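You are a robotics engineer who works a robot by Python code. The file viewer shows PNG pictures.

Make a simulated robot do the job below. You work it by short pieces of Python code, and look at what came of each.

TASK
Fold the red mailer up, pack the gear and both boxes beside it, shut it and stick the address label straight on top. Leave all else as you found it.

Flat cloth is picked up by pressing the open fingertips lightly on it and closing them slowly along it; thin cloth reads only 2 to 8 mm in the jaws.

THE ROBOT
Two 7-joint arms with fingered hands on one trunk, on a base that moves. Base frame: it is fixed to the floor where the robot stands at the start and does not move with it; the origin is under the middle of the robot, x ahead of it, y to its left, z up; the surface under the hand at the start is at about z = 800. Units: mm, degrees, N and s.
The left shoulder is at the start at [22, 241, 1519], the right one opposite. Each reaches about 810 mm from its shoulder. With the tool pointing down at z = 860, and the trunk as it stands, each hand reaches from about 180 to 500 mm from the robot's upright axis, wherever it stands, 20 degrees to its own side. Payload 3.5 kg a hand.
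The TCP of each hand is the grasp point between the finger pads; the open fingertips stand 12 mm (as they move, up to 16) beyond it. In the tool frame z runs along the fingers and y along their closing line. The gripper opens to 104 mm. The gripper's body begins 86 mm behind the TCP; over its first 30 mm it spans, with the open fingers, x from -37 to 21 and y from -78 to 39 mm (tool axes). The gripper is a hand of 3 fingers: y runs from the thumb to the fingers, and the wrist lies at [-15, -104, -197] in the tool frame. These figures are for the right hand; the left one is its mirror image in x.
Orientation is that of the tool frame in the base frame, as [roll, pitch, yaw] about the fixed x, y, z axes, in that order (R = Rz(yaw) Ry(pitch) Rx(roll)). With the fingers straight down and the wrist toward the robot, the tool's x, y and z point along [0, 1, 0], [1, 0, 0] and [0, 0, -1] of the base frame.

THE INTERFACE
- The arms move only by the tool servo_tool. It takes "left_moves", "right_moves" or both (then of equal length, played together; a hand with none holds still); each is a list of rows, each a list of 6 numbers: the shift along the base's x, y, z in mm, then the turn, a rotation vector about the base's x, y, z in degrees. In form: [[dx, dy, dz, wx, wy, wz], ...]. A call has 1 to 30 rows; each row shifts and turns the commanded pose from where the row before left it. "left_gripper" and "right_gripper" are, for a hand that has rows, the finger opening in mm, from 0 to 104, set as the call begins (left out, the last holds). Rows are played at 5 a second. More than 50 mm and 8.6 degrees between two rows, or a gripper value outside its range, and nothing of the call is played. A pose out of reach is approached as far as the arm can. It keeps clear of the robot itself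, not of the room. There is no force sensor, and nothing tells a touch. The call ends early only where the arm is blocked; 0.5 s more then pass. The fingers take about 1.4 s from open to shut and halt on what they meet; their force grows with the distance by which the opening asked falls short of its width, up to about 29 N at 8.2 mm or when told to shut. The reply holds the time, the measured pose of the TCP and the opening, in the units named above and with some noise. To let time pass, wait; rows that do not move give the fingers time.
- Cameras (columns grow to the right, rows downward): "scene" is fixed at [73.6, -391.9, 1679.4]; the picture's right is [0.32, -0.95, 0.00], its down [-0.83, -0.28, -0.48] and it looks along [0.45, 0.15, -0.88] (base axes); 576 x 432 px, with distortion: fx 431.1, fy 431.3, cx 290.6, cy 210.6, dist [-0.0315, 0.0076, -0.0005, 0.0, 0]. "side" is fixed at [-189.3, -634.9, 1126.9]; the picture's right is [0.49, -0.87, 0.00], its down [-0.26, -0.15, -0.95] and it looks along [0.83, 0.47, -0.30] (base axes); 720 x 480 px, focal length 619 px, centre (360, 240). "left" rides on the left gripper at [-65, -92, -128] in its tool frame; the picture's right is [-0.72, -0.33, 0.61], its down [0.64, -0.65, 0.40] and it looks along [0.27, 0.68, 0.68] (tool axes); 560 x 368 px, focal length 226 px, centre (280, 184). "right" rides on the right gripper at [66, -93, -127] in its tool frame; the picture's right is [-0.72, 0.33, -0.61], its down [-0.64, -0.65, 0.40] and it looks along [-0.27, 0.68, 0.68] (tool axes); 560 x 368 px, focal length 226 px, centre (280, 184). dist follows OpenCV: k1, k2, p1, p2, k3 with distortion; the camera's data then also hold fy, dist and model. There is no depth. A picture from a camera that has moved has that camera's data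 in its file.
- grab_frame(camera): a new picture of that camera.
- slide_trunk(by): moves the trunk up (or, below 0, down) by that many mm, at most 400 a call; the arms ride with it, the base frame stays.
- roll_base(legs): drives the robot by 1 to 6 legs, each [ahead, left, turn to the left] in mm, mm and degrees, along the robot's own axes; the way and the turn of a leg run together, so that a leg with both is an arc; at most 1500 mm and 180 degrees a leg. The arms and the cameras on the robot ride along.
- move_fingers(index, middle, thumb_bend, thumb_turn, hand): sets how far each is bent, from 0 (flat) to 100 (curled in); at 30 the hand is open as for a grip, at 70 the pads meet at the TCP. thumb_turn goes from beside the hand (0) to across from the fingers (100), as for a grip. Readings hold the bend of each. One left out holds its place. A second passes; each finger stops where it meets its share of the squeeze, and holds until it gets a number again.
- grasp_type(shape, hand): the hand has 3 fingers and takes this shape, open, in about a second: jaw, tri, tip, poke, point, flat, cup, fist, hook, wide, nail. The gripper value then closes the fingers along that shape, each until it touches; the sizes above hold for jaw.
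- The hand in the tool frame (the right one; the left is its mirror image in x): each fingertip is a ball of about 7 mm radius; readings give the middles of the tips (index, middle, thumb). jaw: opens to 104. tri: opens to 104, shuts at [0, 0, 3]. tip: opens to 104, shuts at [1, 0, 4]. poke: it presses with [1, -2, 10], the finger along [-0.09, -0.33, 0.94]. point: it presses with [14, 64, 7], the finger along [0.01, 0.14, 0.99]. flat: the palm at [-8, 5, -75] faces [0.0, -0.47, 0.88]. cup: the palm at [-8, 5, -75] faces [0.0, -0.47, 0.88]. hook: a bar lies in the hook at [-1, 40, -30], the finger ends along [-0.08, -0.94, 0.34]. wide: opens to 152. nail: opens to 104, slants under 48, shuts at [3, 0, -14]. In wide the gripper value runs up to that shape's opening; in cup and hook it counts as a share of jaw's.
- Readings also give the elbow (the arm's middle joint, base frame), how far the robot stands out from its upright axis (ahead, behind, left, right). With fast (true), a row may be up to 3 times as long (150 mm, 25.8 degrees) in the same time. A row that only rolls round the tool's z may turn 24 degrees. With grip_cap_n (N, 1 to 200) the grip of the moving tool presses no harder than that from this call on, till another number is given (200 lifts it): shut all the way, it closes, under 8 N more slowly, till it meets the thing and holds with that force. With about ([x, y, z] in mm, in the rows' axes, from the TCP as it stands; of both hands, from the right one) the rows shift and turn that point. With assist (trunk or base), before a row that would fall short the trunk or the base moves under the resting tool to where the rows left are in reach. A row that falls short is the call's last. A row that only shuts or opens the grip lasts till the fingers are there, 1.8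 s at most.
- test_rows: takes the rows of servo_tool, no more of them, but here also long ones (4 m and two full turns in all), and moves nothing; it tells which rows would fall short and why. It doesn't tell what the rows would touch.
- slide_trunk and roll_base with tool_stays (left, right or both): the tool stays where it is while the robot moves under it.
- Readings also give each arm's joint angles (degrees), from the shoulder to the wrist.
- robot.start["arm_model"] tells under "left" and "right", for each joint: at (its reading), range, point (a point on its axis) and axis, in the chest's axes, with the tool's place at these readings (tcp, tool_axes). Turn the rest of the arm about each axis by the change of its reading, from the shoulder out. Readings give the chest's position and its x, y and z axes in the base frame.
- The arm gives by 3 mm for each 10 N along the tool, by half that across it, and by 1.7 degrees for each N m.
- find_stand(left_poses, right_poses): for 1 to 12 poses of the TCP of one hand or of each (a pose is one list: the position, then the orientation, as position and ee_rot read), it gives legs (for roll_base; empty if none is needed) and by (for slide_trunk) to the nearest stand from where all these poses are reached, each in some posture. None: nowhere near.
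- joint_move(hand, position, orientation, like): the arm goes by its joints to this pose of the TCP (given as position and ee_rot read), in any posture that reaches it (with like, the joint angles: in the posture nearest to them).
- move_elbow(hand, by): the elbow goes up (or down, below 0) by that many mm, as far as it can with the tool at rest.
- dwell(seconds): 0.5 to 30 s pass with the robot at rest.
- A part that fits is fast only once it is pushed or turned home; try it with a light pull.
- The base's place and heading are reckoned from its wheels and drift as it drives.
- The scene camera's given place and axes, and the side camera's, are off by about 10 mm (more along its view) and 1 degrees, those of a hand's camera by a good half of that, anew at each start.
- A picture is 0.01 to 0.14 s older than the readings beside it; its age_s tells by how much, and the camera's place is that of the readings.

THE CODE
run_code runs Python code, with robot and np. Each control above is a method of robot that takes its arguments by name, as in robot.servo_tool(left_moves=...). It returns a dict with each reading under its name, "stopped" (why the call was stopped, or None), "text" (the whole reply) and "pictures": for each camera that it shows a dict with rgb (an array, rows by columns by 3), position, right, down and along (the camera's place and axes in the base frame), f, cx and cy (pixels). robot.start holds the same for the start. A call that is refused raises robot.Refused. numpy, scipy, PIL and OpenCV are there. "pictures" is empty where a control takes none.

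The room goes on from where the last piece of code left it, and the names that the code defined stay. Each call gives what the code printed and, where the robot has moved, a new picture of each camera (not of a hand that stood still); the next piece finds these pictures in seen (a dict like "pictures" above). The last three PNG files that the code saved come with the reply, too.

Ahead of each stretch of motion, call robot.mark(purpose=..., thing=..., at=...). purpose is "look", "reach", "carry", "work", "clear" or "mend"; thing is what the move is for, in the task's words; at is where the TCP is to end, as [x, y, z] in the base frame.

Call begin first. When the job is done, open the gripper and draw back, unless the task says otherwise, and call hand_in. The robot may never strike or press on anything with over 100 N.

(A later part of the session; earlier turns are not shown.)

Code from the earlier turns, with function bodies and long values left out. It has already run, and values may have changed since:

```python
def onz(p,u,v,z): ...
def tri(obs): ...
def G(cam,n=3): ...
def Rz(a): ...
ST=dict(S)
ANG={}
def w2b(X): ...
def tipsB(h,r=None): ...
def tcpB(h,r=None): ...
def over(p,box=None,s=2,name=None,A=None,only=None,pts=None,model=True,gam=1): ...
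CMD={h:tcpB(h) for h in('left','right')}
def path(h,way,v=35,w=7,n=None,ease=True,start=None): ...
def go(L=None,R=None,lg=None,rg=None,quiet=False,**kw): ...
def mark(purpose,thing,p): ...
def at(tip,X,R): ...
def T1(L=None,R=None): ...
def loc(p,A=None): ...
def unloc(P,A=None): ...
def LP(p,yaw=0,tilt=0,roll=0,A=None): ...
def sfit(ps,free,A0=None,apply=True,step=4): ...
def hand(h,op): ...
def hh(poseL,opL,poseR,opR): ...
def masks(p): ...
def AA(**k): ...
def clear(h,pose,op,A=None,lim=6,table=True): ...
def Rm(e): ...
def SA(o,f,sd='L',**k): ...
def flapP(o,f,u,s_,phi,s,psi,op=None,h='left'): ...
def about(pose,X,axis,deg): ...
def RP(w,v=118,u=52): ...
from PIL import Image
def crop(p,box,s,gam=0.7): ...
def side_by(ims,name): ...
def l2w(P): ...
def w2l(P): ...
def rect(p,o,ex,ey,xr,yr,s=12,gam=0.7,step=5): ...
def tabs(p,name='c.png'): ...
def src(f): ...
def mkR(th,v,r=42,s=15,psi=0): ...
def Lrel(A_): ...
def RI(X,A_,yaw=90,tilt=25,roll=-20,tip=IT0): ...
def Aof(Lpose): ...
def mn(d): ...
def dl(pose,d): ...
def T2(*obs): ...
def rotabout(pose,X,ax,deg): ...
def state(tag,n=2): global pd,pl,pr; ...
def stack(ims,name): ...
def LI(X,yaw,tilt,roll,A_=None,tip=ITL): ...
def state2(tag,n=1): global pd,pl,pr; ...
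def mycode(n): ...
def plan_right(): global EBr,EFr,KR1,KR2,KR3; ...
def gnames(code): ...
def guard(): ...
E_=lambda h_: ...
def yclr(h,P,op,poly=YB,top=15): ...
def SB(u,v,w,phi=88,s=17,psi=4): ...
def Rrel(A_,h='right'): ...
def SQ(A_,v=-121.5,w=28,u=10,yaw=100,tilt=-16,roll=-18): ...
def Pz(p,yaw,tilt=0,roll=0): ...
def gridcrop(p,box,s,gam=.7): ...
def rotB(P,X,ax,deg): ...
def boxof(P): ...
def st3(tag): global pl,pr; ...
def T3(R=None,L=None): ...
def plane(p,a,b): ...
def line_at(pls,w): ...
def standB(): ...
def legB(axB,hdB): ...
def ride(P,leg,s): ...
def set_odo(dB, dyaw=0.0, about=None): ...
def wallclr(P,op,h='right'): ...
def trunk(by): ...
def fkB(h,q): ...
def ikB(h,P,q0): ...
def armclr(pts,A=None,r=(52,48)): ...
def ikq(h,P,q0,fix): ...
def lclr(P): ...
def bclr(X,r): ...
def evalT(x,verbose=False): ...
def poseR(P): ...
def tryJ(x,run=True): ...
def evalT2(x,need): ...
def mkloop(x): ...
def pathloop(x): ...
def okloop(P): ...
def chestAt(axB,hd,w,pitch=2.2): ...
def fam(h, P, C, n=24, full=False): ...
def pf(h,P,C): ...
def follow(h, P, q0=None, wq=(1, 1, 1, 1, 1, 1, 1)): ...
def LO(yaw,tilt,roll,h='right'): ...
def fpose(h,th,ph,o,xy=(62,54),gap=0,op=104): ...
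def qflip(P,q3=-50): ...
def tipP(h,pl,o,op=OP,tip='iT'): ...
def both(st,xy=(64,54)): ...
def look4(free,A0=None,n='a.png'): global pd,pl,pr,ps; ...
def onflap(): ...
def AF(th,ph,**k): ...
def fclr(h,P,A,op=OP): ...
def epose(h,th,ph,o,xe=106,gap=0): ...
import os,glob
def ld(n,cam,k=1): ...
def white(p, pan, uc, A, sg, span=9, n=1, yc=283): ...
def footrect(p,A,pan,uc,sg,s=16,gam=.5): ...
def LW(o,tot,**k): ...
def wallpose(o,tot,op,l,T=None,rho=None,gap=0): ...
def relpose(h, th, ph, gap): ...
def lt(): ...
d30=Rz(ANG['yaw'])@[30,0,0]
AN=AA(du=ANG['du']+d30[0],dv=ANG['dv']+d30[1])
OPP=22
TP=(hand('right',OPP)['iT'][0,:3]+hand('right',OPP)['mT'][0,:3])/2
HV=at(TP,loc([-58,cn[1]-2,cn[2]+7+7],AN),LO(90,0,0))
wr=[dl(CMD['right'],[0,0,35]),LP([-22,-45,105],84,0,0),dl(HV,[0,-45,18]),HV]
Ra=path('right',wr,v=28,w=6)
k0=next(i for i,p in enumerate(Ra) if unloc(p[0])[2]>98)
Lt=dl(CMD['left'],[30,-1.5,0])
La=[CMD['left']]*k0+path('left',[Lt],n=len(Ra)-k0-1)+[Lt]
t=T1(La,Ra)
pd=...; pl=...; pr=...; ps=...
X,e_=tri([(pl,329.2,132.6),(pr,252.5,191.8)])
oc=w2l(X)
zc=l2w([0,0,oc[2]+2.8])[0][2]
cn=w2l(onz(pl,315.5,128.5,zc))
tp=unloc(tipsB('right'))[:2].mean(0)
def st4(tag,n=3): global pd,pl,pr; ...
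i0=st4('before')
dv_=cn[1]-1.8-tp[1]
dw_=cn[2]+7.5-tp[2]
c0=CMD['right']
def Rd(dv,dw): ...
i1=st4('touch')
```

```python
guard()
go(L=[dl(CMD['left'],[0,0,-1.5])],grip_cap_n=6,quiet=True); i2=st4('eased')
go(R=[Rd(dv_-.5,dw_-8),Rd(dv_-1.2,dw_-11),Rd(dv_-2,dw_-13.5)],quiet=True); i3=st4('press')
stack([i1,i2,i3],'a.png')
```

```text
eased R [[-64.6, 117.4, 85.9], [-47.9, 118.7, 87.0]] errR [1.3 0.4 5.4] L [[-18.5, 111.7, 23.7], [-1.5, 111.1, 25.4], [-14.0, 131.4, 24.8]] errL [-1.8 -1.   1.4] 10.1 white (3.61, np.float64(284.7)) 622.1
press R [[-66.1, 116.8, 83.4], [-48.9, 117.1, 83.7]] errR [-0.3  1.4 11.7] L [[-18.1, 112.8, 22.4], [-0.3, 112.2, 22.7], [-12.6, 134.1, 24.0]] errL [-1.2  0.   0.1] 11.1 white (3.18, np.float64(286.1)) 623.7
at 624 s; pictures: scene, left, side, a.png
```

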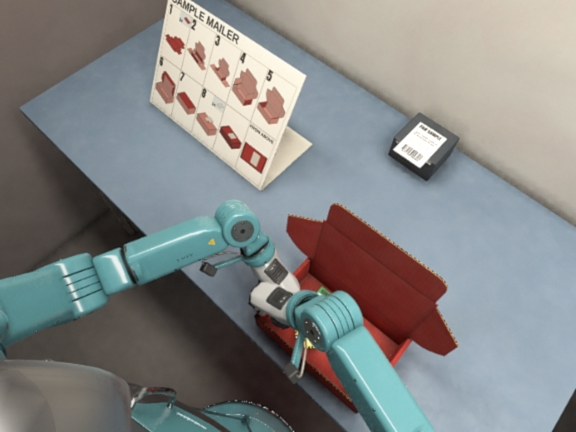

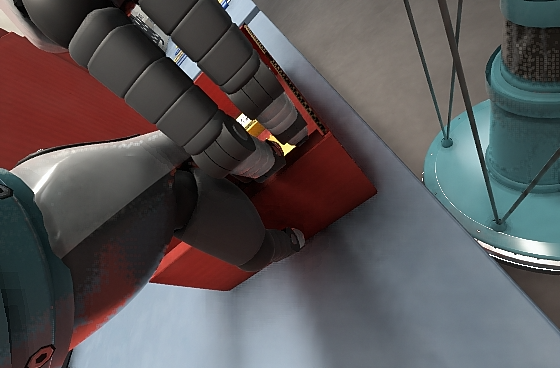

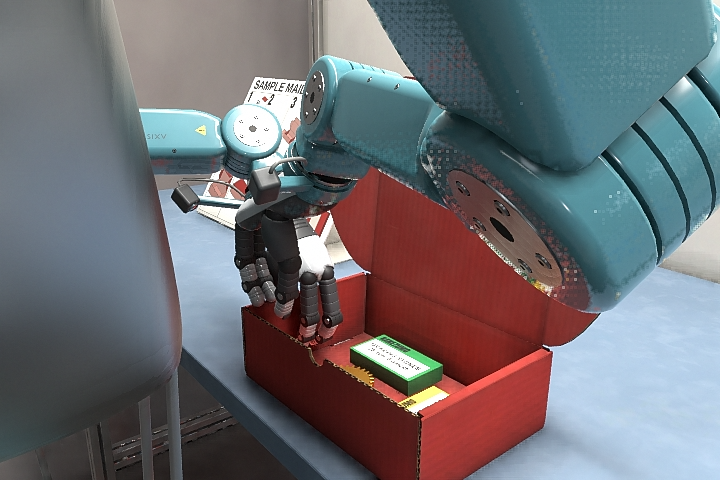

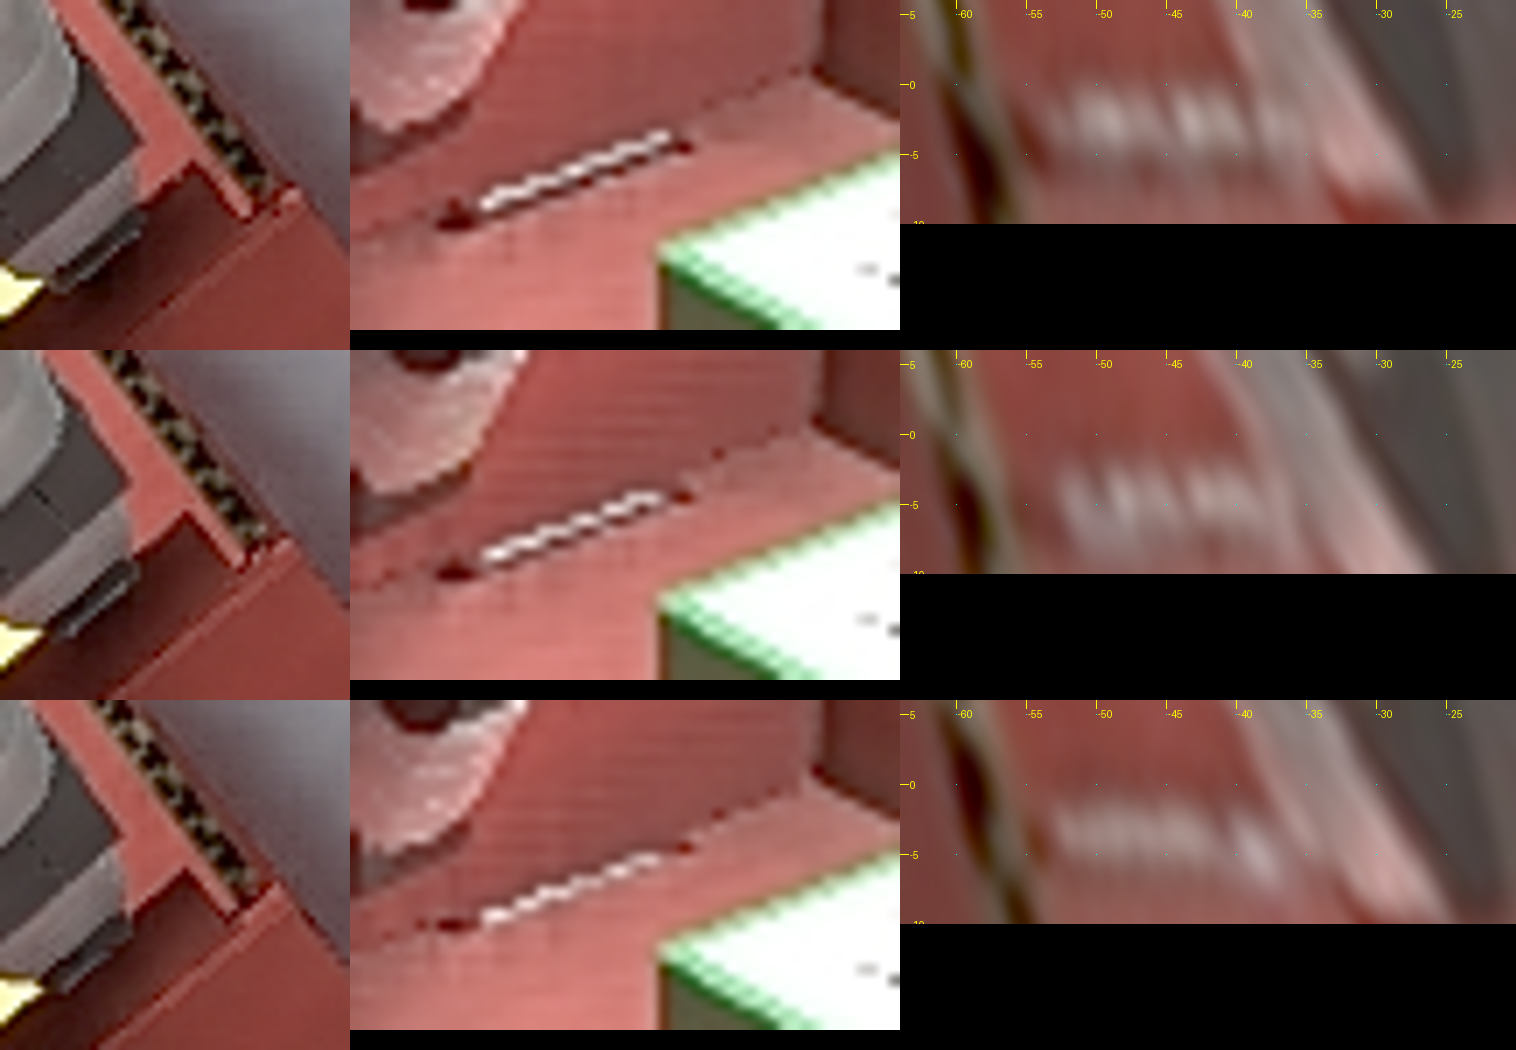

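```python
guard()
go(R=[Rd(dv_-2.4,dw_-16.5),Rd(dv_-2.9,dw_-19.5)],quiet=True); i4=st4('more')
stack([i2,i3,i4],'a.png'); print(ST['right_fingertips'],ST['right_bend'])
```

```text
more R [[-64.3, 116.3, 84.9], [-48.3, 117.5, 84.1]] errR [ 1.   2.3 16.4] L [[-18.4, 112.9, 22.0], [-0.6, 112.3, 22.2], [-13.0, 134.2, 23.7]] errL [-1.6  0.1 -0.3] 11.0 white (0.9, np.float64(287.9)) 624.7
[[5.3, 16.3, 1.5], [-10.6, 17.3, 2.5], [0.1, -18.7, 3.4]] [64.0, 63.0, 63.0, 100.0]
at 625 s; pictures: scene, side, a.png
```

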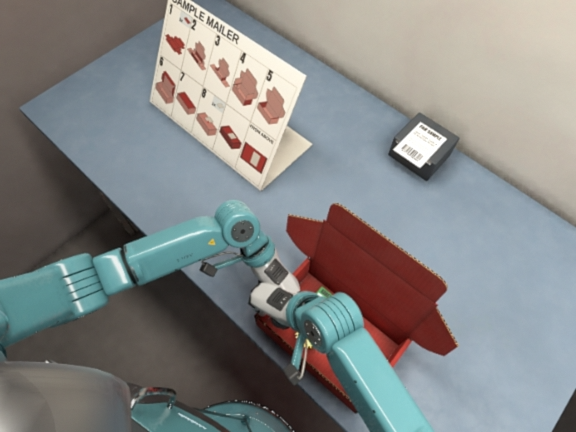

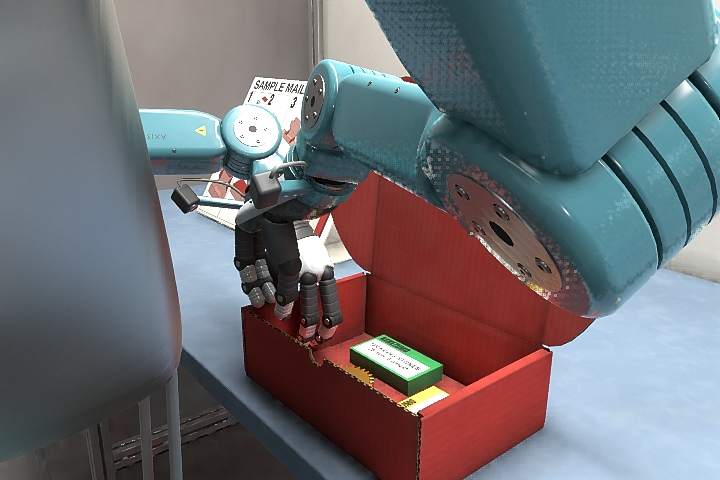

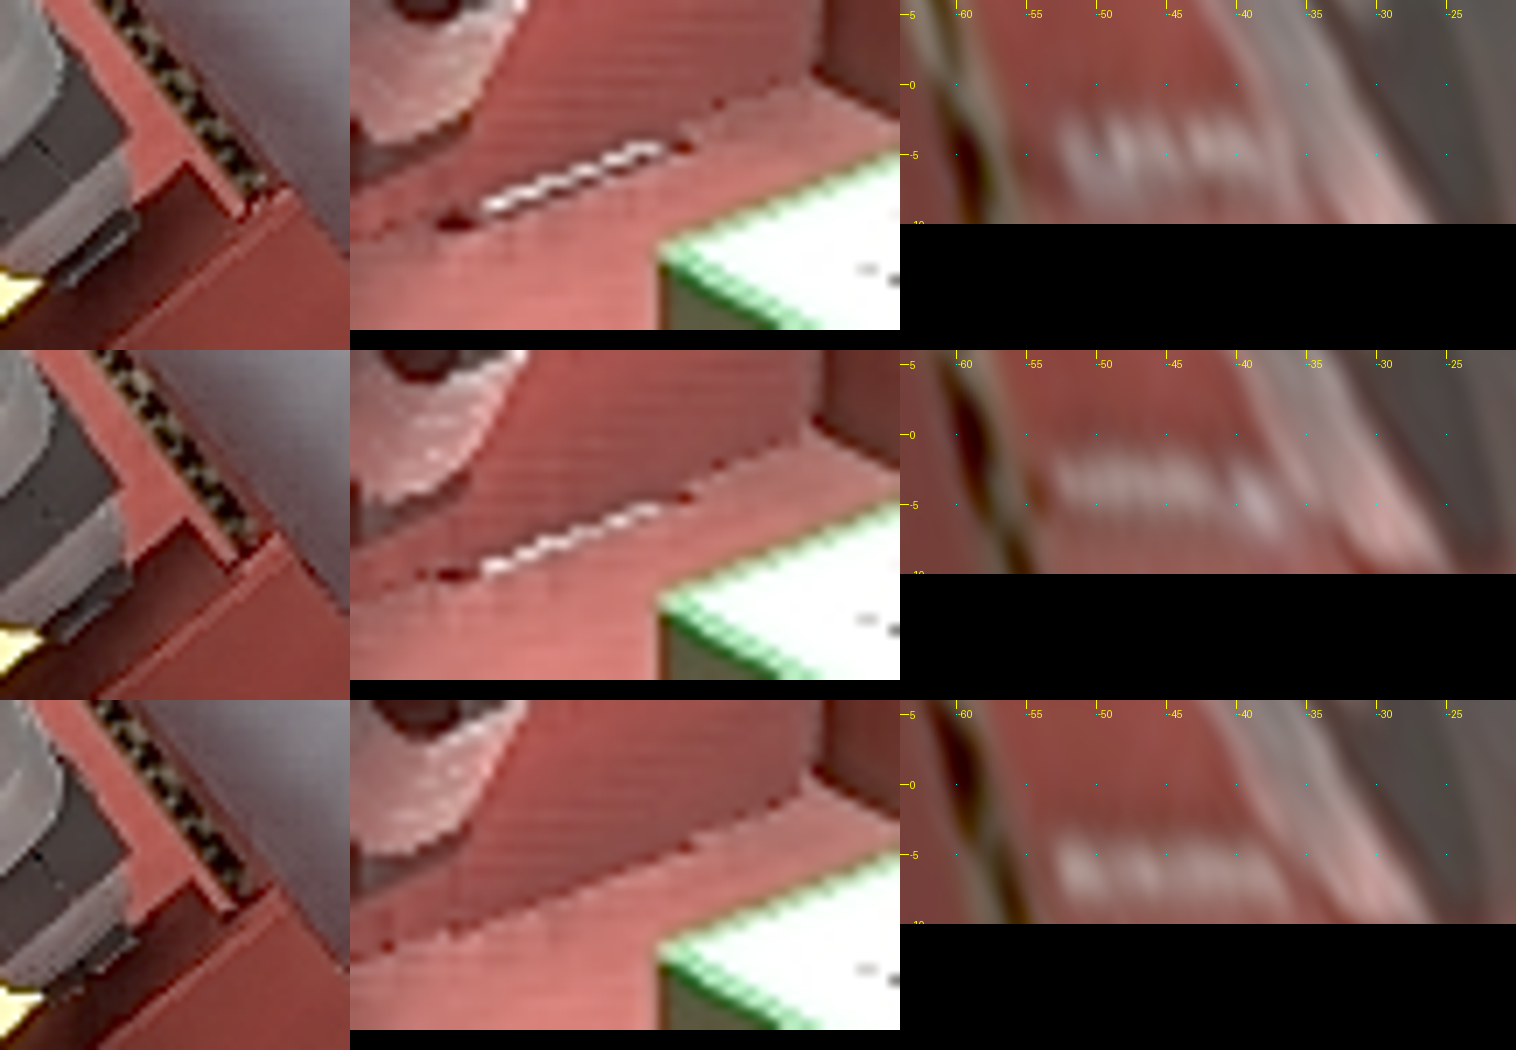

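```python
guard()
pr=G('right',6); pl=G('left',3); pd=G('side',8); ps=G('scene',4)
fs=sorted([int(f.split('/')[1].split('_')[0]) for f in glob.glob('pics/*_right.png')]); print(fs[-26:])
o=[crop(ld(n,'right',3),(210,200,270,270),9,.55) for n in (fs[-18],fs[-12])]+[crop(pr,(210,200,270,270),9,.55)]
side_by(o,'a.png'); side_by([crop(pd,(235,285,385,375),9,.6)],'b.png')
print(unloc(w2b(pr['position'])).round(0),unloc(w2b(pd['position'])).round(0))
```

```text
[2482, 2492, 2496, 2497, 2498, 2508, 2509, 2510, 2516, 2521, 2522, 2523, 2533, 2534, 2535, 2541, 2546, 2547, 2548, 2554, 2555, 2556, 2557, 2558, 2559, 2560]
[-116.    3.  214.] [-361. -386.  329.]
at 625 s; pictures: a.png, b.png
```

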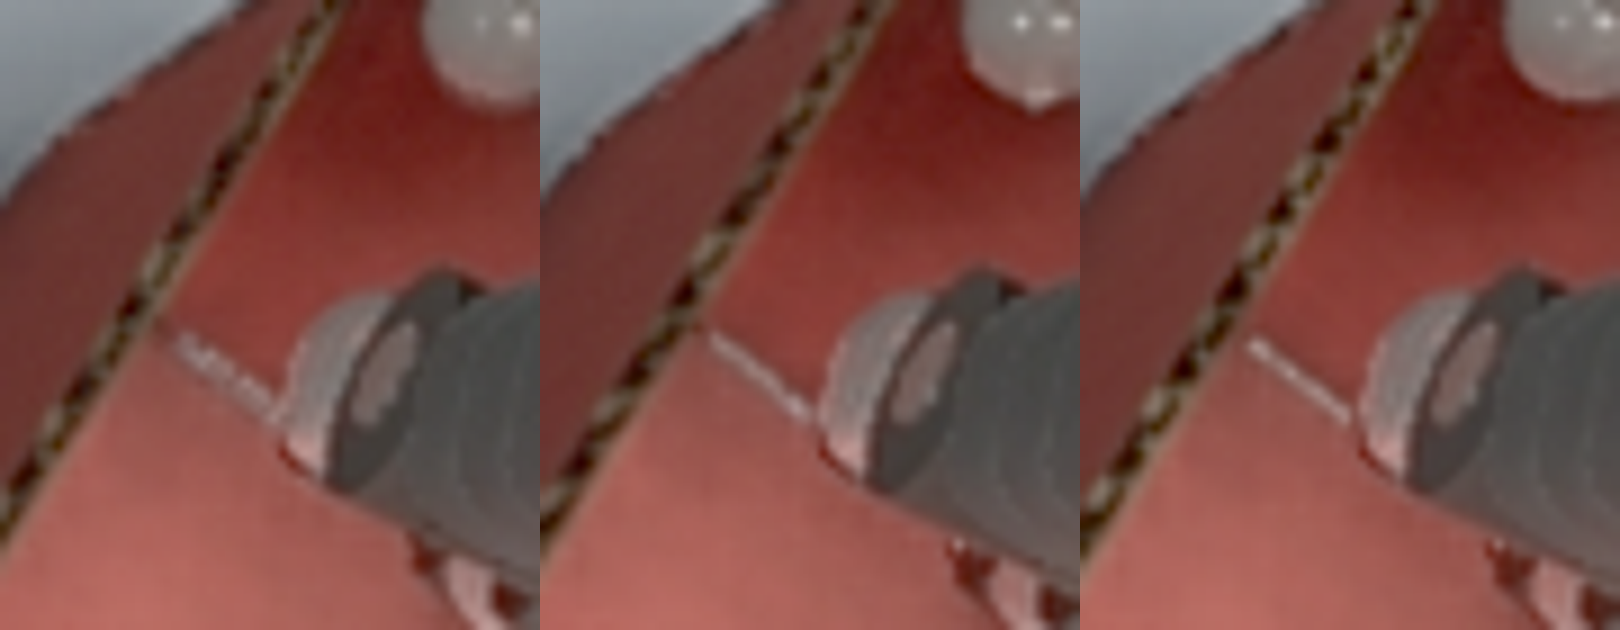

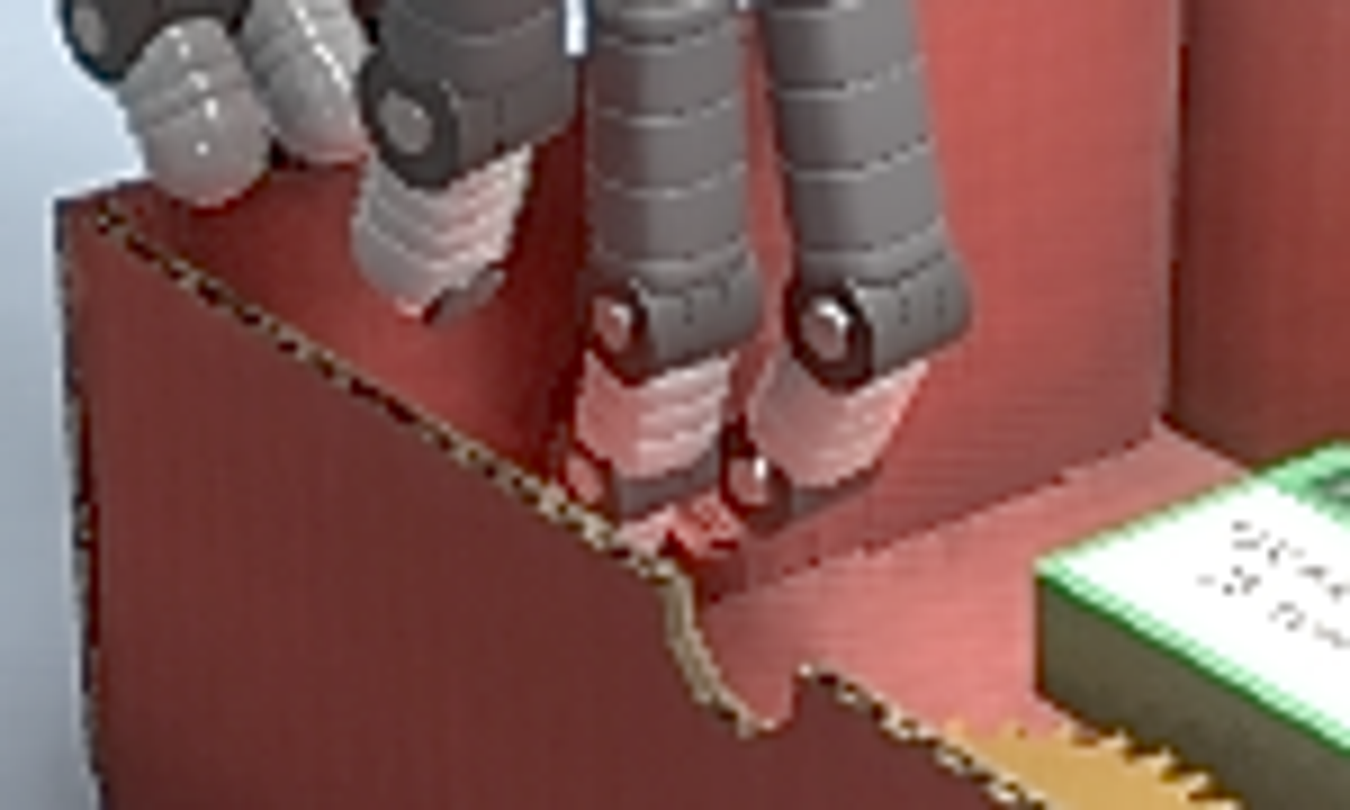

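```python
guard()
mark('clear','left side wall of the mailer',Rd(dv_,dw_+10)[0])
go(L=[CMD['left']],lg=20,grip_cap_n=200,quiet=True); i5=st4('left open')
go(R=[Rd(dv_-1.5,dw_-10),Rd(dv_,dw_),Rd(dv_-2,dw_+10)],quiet=True); i6=st4('lifted')
stack([i4,i5,i6],'a.png')
```

```text
left open R [[-64.7, 119.4, 82.3], [-48.3, 117.6, 81.0]] errR [ 1.1  2.1 16.1] L [[-17.5, 104.7, 19.8], [0.4, 105.7, 20.7], [-12.8, 139.0, 20.9]] errL [-0.7 -0.1 -1.2] 17.7 white (0.22, np.float64(287.3)) 627.1
lifted R [[-64.4, 118.2, 94.2], [-47.7, 116.1, 96.3]] errR [ 0.5 -0.3  0.3] L [[-16.7, 104.9, 18.6], [1.2, 105.9, 19.4], [-12.1, 140.3, 20.6]] errL [ 0.1  0.  -2.5] 20.3 white (0.42, np.float64(293.6)) 628.2
at 628 s; pictures: scene, right, left, side, a.png
```

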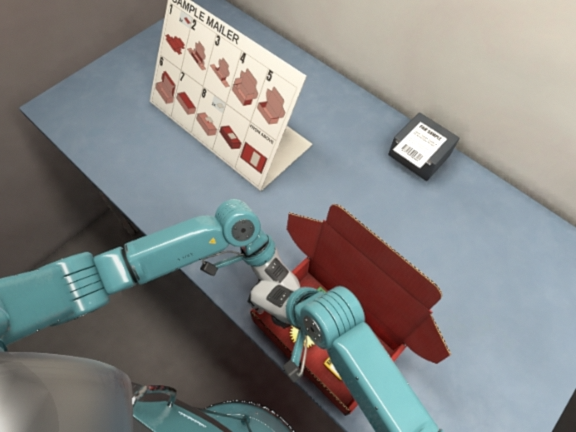

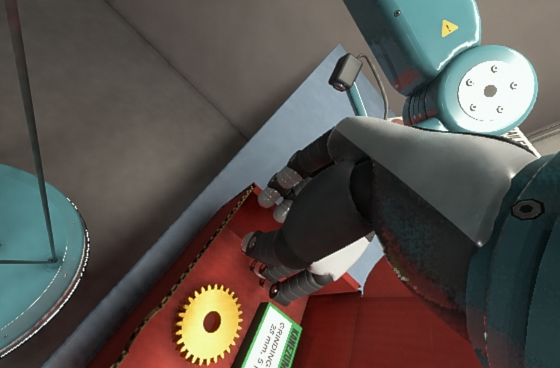

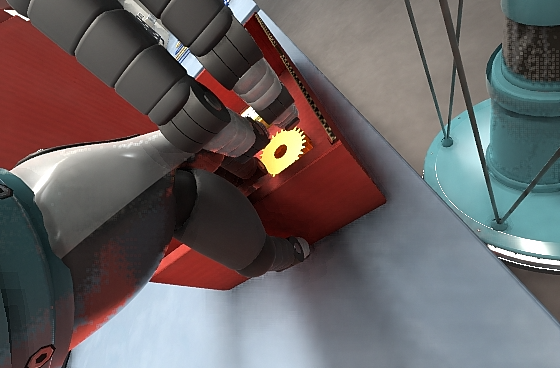

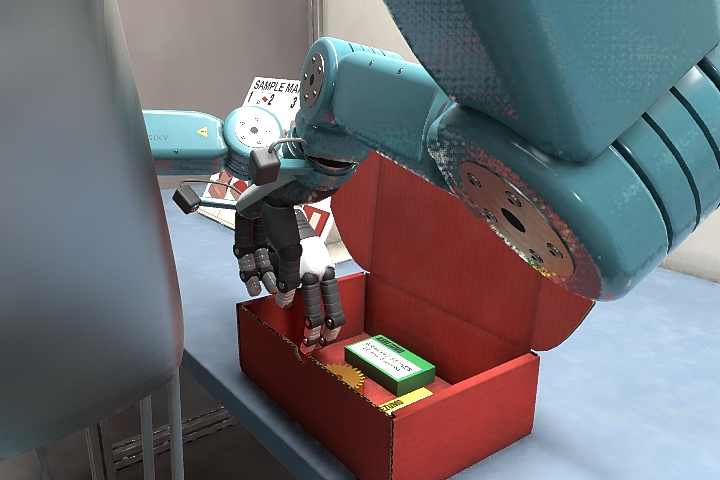

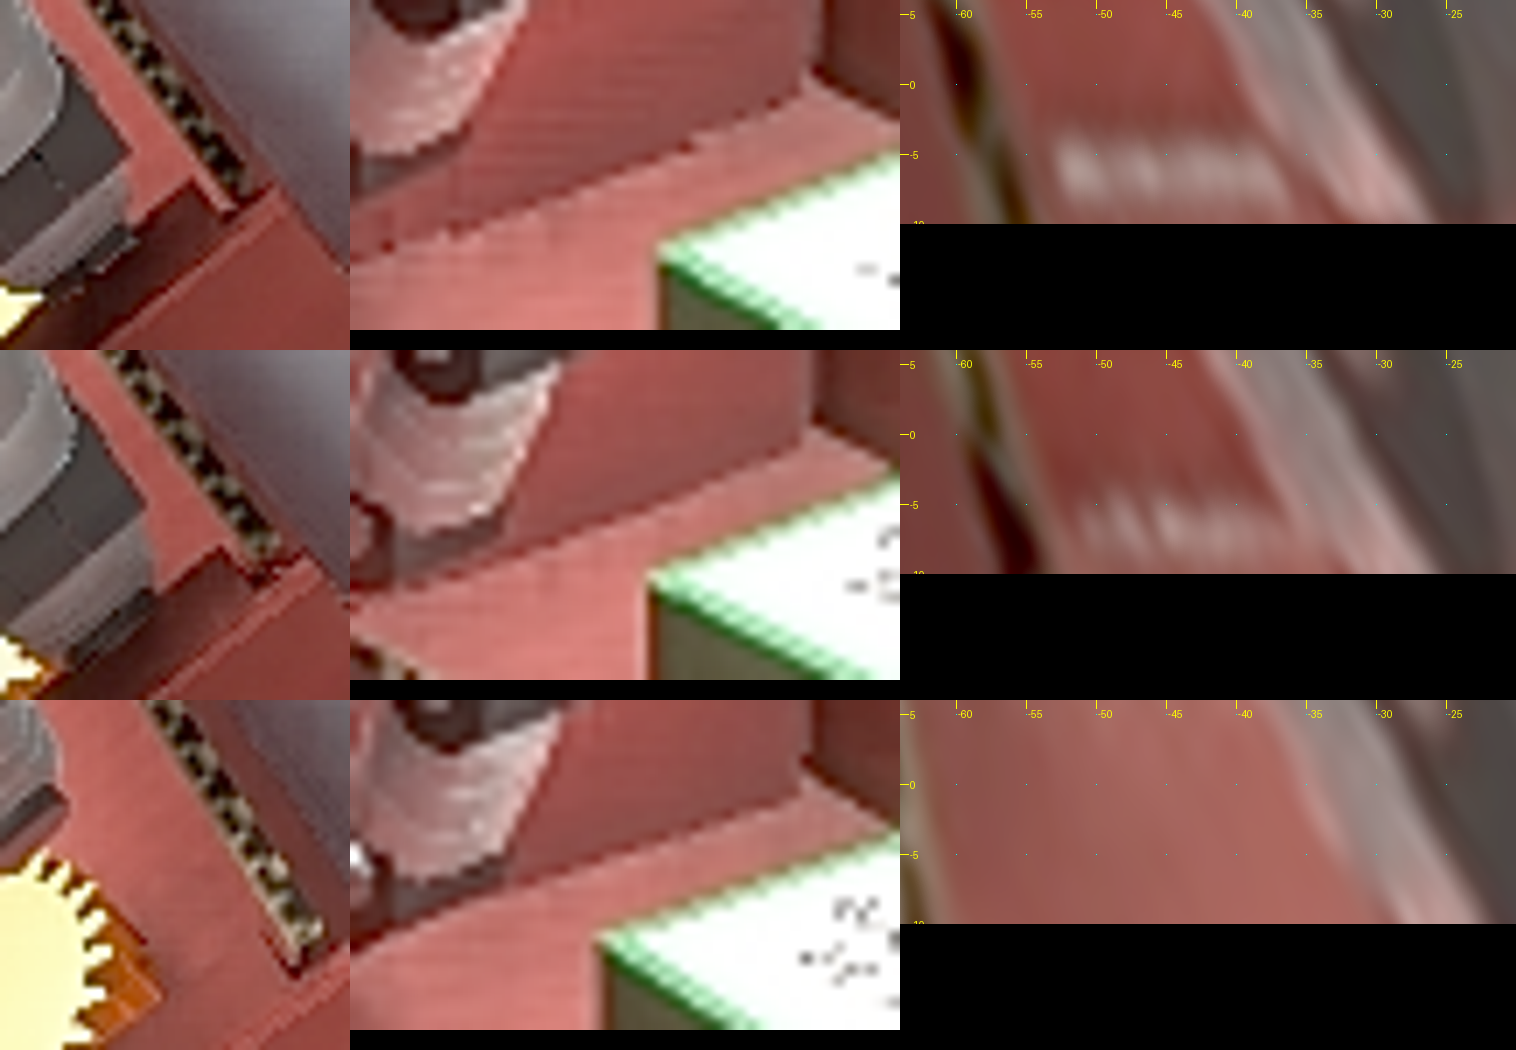

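```python
guard()
ps=G('scene',3)
ANG.update(yaw=-12,du=-55,dv=-80,sL=92,iL=88,oL=90)
sfit([ps,pd,pl,pr],['du','dv','yaw','lid','dL','dR'],step=3); sfit([ps,pd,pl,pr],['du','dv','yaw','lid','dL','dR','B','F'],step=2)
side_by([crop(pr,(215,170,285,260),9,.5),crop(pl,(275,115,355,195),10,.5)],'a.png'); side_by([crop(pd,(230,285,400,385),8,.6)],'b.png')
over(ps,(220,160,520,432),s=3,name='c.png')
print(unloc(tipsB('left')).round(1))
```

```text
{'du': -52.5, 'dv': -74.1, 'yaw': -11.1, 'lid': 0.0, 'dL': 15.7, 'dR': 21.2} cost 3809 -> 1090
{'du': -52.5, 'dv': -74.1, 'yaw': -11.1, 'lid': 0.0, 'dL': 15.7, 'dR': 21.2, 'B': 86.0, 'F': 91.1} cost 1098 -> 1098
[[-14.8  97.   18.6]
 [  3.   99.1  19.4]
 [-12.5 132.6  20.6]]
at 628 s; pictures: a.png, b.png, c.png
```

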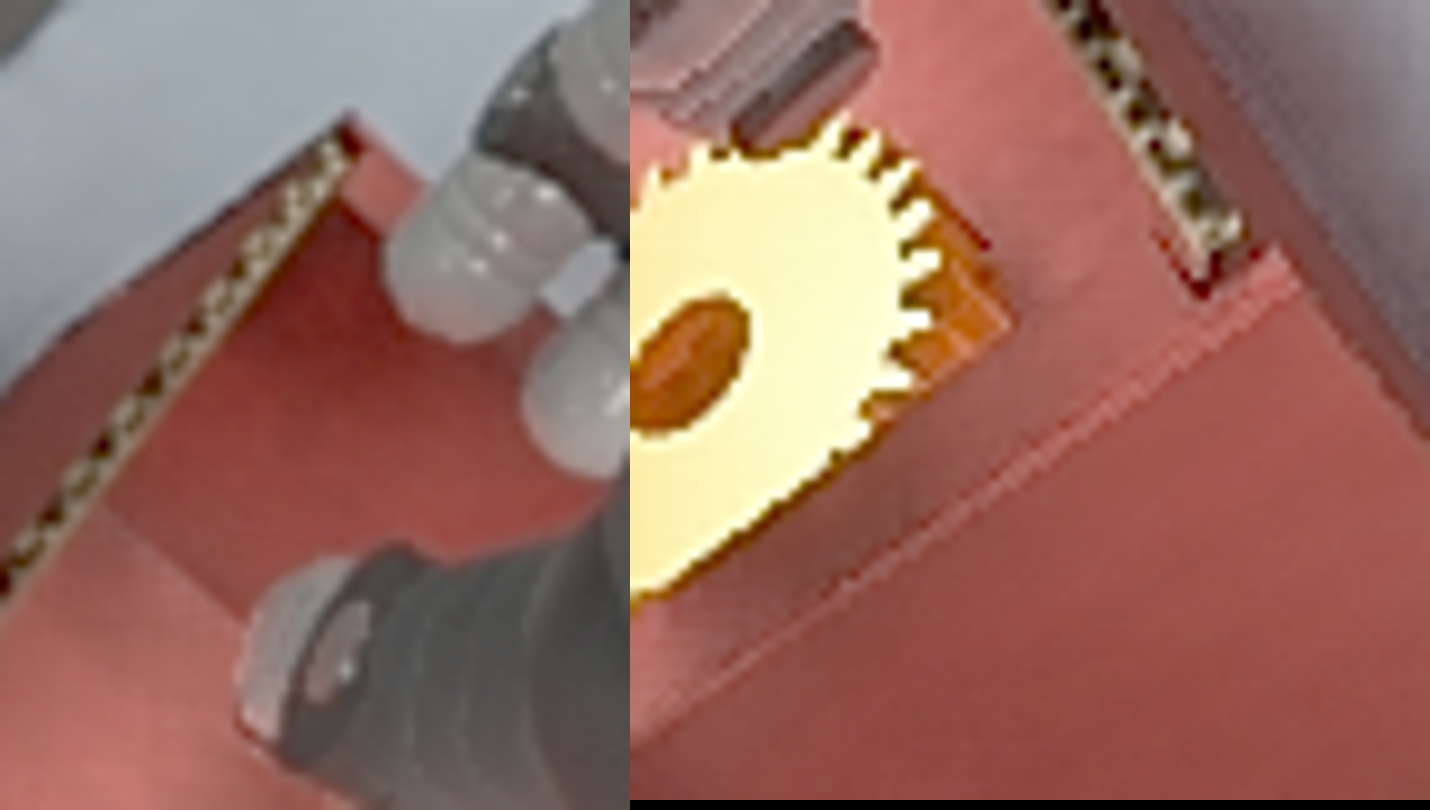

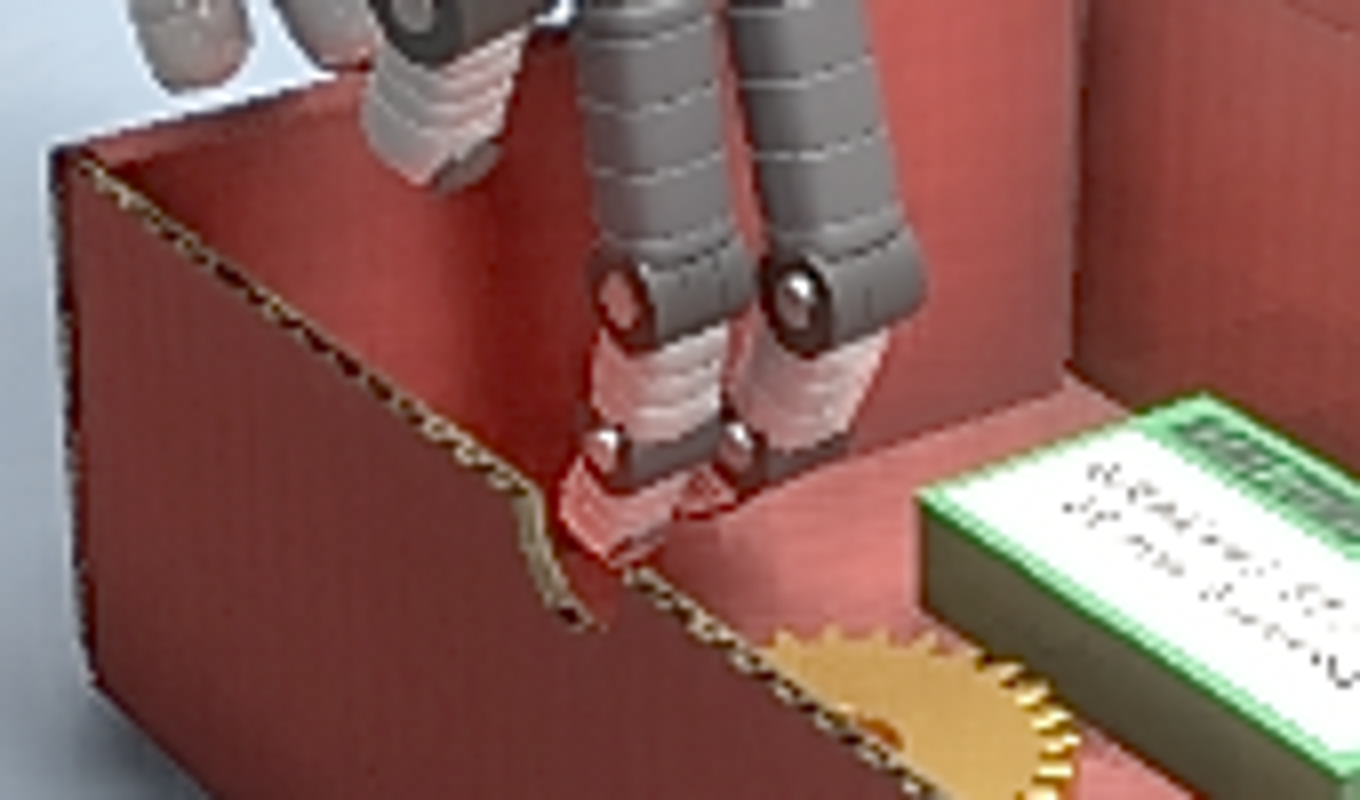

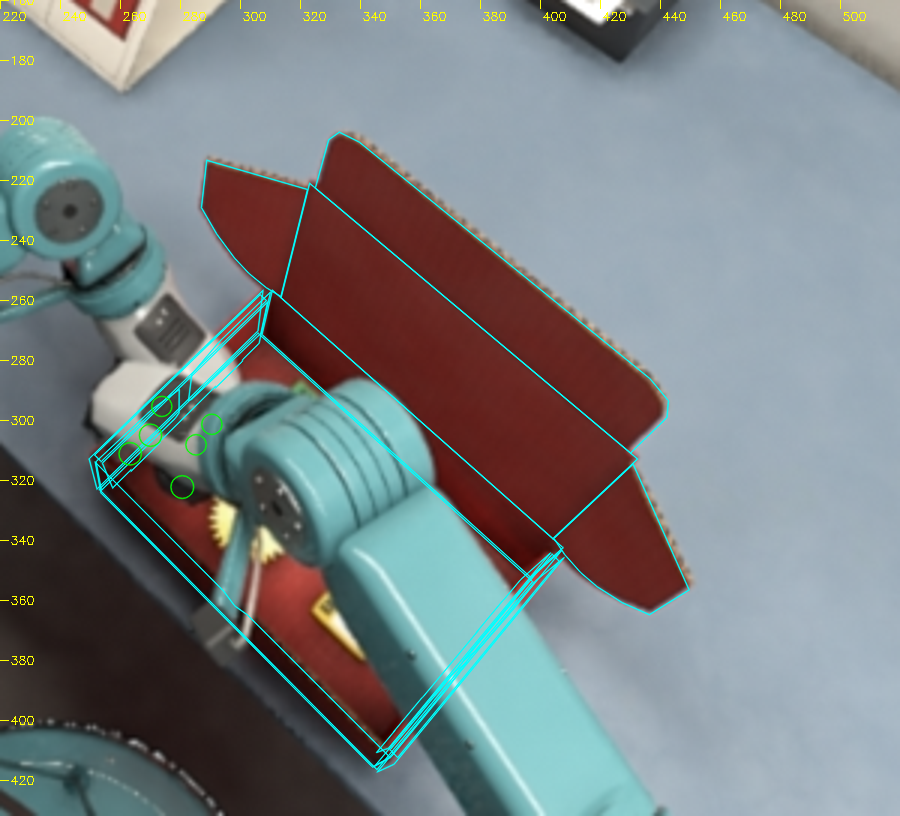

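```python
guard()
ANG.update(sR=84,iR=96)
HV=at(TP,loc([-25,-117,79+7.5+7]),LO(92,0,0))
wr=[dl(CMD['right'],[0,-15,10]),LP([-35,-20,114],93,0,0),dl(HV,[0,6,8]),HV]
Ra=path('right',wr,v=34,w=6)
Lup=LP([-14,128,104],-82,4,0)
La=[dl(CMD['left'],[0,3,1]),dl(CMD['left'],[0,5,4])]; La+=path('left',[dl(La[-1],[0,1,45]),Lup],n=len(Ra)-2,start=La[-1])
FR=follow('right',Ra)
for a,b,f_ in zip(La,Ra,FR): print(unloc(b[0]).round(0),f_[0].round(0),clear('right',b,OPP,lim=8),armclr(fkB('right',f_[0])[1])[1],'|',unloc(a[0]).round(0),clear('left',a,20,lim=4),hh(a,20,b,OPP))
t=T1(La,Ra); print(t)
if 'every row' in t and min(hh(a,20,b,OPP)[1] for a,b in zip(La,Ra))>3:
    mark('reach','right side wall of the mailer',HV[0])
    go(La,Ra)
    pr=G('right',3); pl=G('left',5); pd=G('side',3); ps=G('scene',3)
    sfit([ps,pd,pl,pr],['du','dv','yaw','lid','dL'],step=2)
    print(unloc(tipsB('right')).round(1))
    side_by([Image.fromarray(over(pr,(170,110,310,250),6,gam=.6,model=False)),Image.fromarray(over(pl,(200,40,340,180),6,gam=.6,model=False))],'a.png')
    over(pd,(330,290,560,450),5,'b.png',gam=.7,model=False)
```

```text
[-57.  72. 109.] [ 41.  14. -70.  96.  52. -61. -19.] {} 90 | [-10. 117.  26.] {'tT-oL': 0.2, 't-oL': 2.2, 'tT-eFL': 3.7} ('palm/m', 9.1)
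[-52.  50. 112.] [ 41.  17. -69.  99.  53. -61. -20.] {} 86 | [-10. 119.  30.] {'tT-oL': 2.2} ('i/m', 10.6)
[-45.  23. 113.] [ 41.  22. -68. 101.  56. -61. -22.] {} 79 | [-10. 119.  38.] {'tT-oL': 2.2} ('i/m', 23.0)
[-38.  -8. 114.] [ 40.  27. -67. 104.  59. -60. -24.] {} 73 | [-10. 119.  49.] {'tT-oL': 2.4} ('i/m', 44.8)
[-32. -39. 114.] [ 39.  32. -65. 106.  62. -59. -27.] {} 73 | [-10. 120.  61.] {'tT-oL': 2.7} ('i/m', 72.4)
[-29. -72. 113.] [ 38.  38. -64. 108.  65. -58. -31.] {} 83 | [-10. 120.  74.] {'tT-oL': 3.1} ('i/m', 105.0)
[ -28. -101.  110.] [ 37.  43. -63. 109.  69. -56. -34.] {} 87 | [-11. 122.  86.] {} ('i/m', 137.5)
[ -27. -122.  107.] [ 36.  46. -62. 110.  71. -55. -37.] {} 90 | [-13. 125.  96.] {} ('i/m', 163.7)
[ -27. -135.   97.] [ 34.  48. -62. 109.  73. -53. -40.] {'iT-sR': 7.3, 'mT-sR': 7.5, 'iT-iR': 7.6, 'mT-iR': 7.8} 89 | [-14. 128. 104.] {} ('i/m', 180.5)
every row is in reach
left tcp [-42.31  52.21 102.8 ] ytr [-93.1   4.2  -0. ] err [-0.7  -2.03 -1.2 ] 0.2 open 19.3 q [19.8, 24.8, -26.3, 96.2, -114.0, 80.4, 117.8]
   tips [[-49.8, 35.7, 99.6], [-31.9, 34.8, 100.5], [-41.4, 69.6, 98.6]] tool [[-6.6, 16.6, 4.4], [11.3, 16.6, 3.5], [0.0, -17.7, 2.9]] [62.0, 63.0, 62.0, 100.0]
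right tcp [-105.82 -202.03   97.3 ] ytr [81.2 -0.1  0. ] err [-0.86 -0.61 -0.09] 0.33 open 21.9 q [34.2, 47.8, -61.7, 108.6, 72.7, -53.3, -40.4]
   tips [[-109.4, -183.8, 93.0], [-91.8, -186.2, 94.3], [-108.8, -220.5, 93.9]] tool [[6.3, 17.5, 4.3], [-11.4, 17.8, 3.0], [0.1, -18.7, 3.4]] [62.0, 62.0, 62.0, 100.0]
chest [-416.84  -44.97  527.  ] pitch 2.8 t 631.2
{'du': -52.3, 'dv': -74.6, 'yaw': -11.1, 'lid': -0.1, 'dL': 16.8} cost 2825 -> 2693
[[ -34.9 -118.1   93. ]
 [ -17.2 -117.1   94.3]
 [ -27.2 -154.    93.9]]
at 631 s; pictures: scene, right, left, side, a.png, b.png
```

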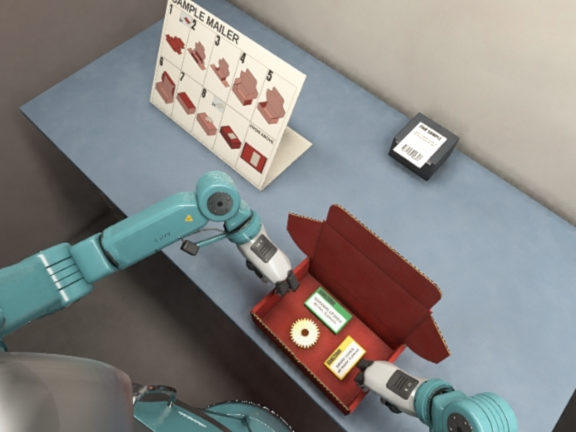

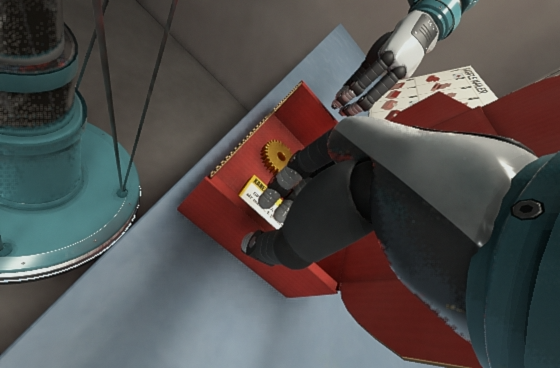

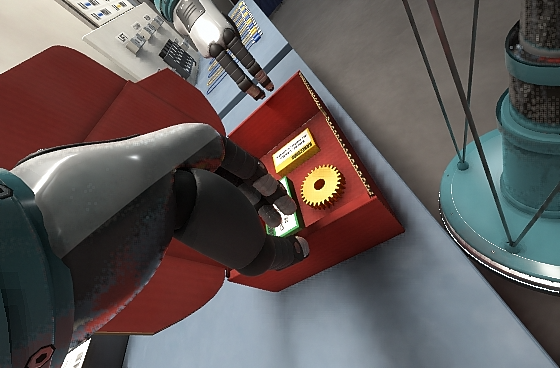

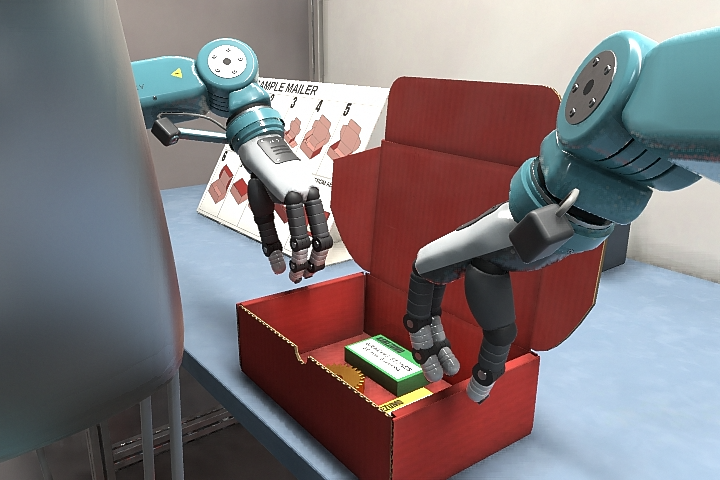

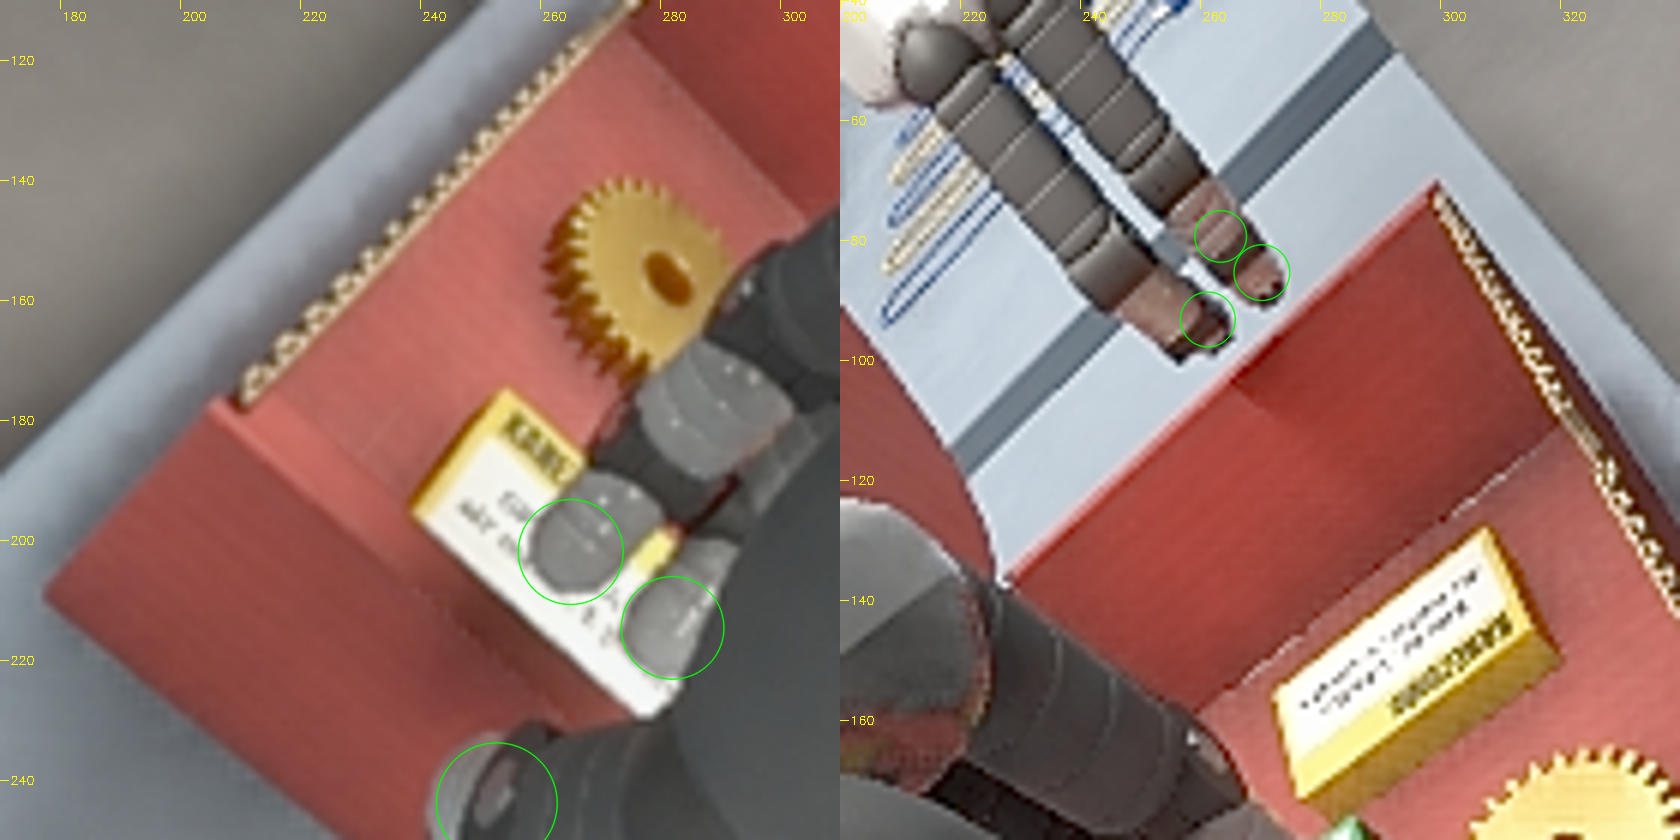

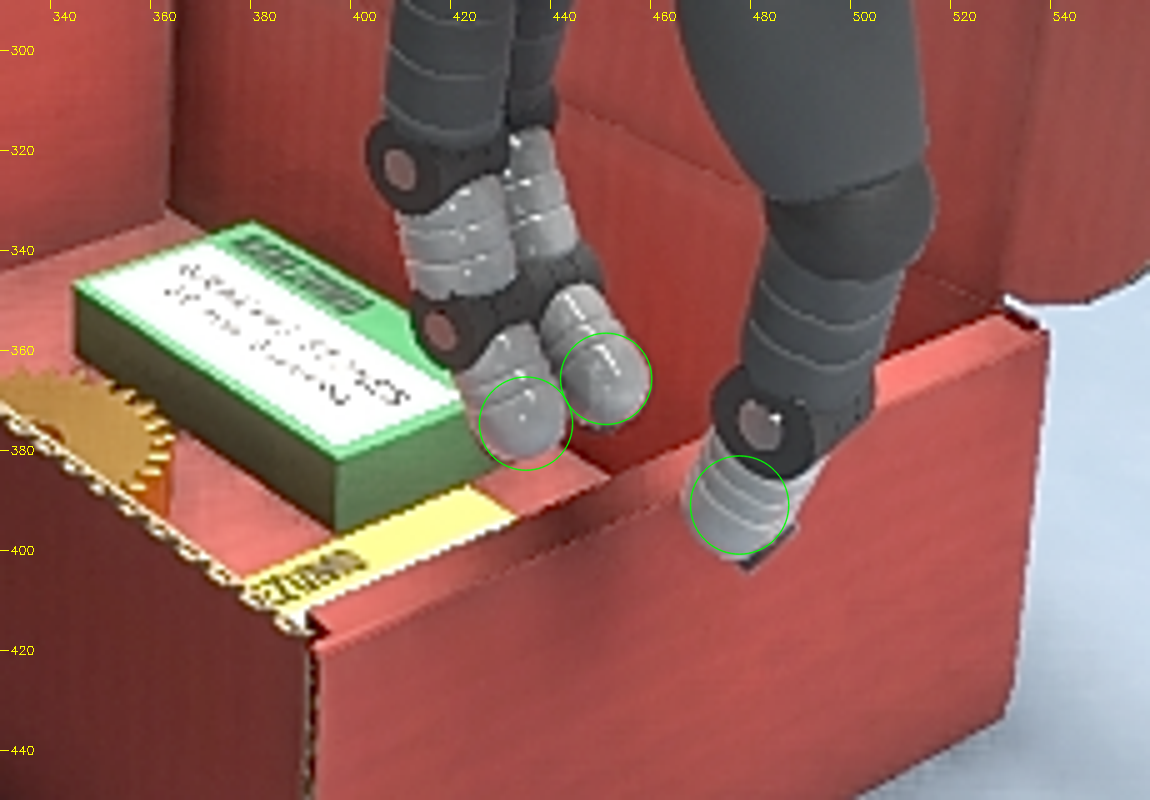

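```python
guard()
for o in ([(pr,214.8,175.5),(pd,391.3,412)],[(pr,214.8,175.5),(pl,297.5,72.8)],[(pr,205.5,176.3),(pl,299.5,70.3)],[(pr,205.5,176.3),(pd,392,419.3)]):
    X,e_=tri(o); print(w2l(X).round(1),e_)
z78=l2w([0,0,78.3])[0][2]
E1=w2l(onz(pr,214.8,175.5,z78)); E2=w2l(onz(pr,238.5,195.3,z78)); E3=w2l(onz(pr,277.5,229.3,z78)); print(E1.round(1),E2.round(1),E3.round(1))
tp=unloc(tipsB('right'))[:2].mean(0); print(tp)
```

```text
[ -77.5 -119.3   77.4] [array([ 0.2, -0.5]), array([0.4, 0.4])]
[ -76.8 -119.9   77.6] [array([0.6, 0.4]), array([ 0.3, -0.3])]
[ -81.2 -125.1   76. ] [array([0.9, 0.7]), array([ 0.4, -0.4])]
[ -82.1 -125.4   76.7] [array([ 0.1, -0.2]), array([0.2, 0.2])]
[ -77.3 -120.4   78.3] [ -52.7 -119.7   78.3] [  -7.6 -119.5   78.3]
[ -26.04 -117.61   93.62]
at 631 s; pictures: none, as the robot has not moved
```

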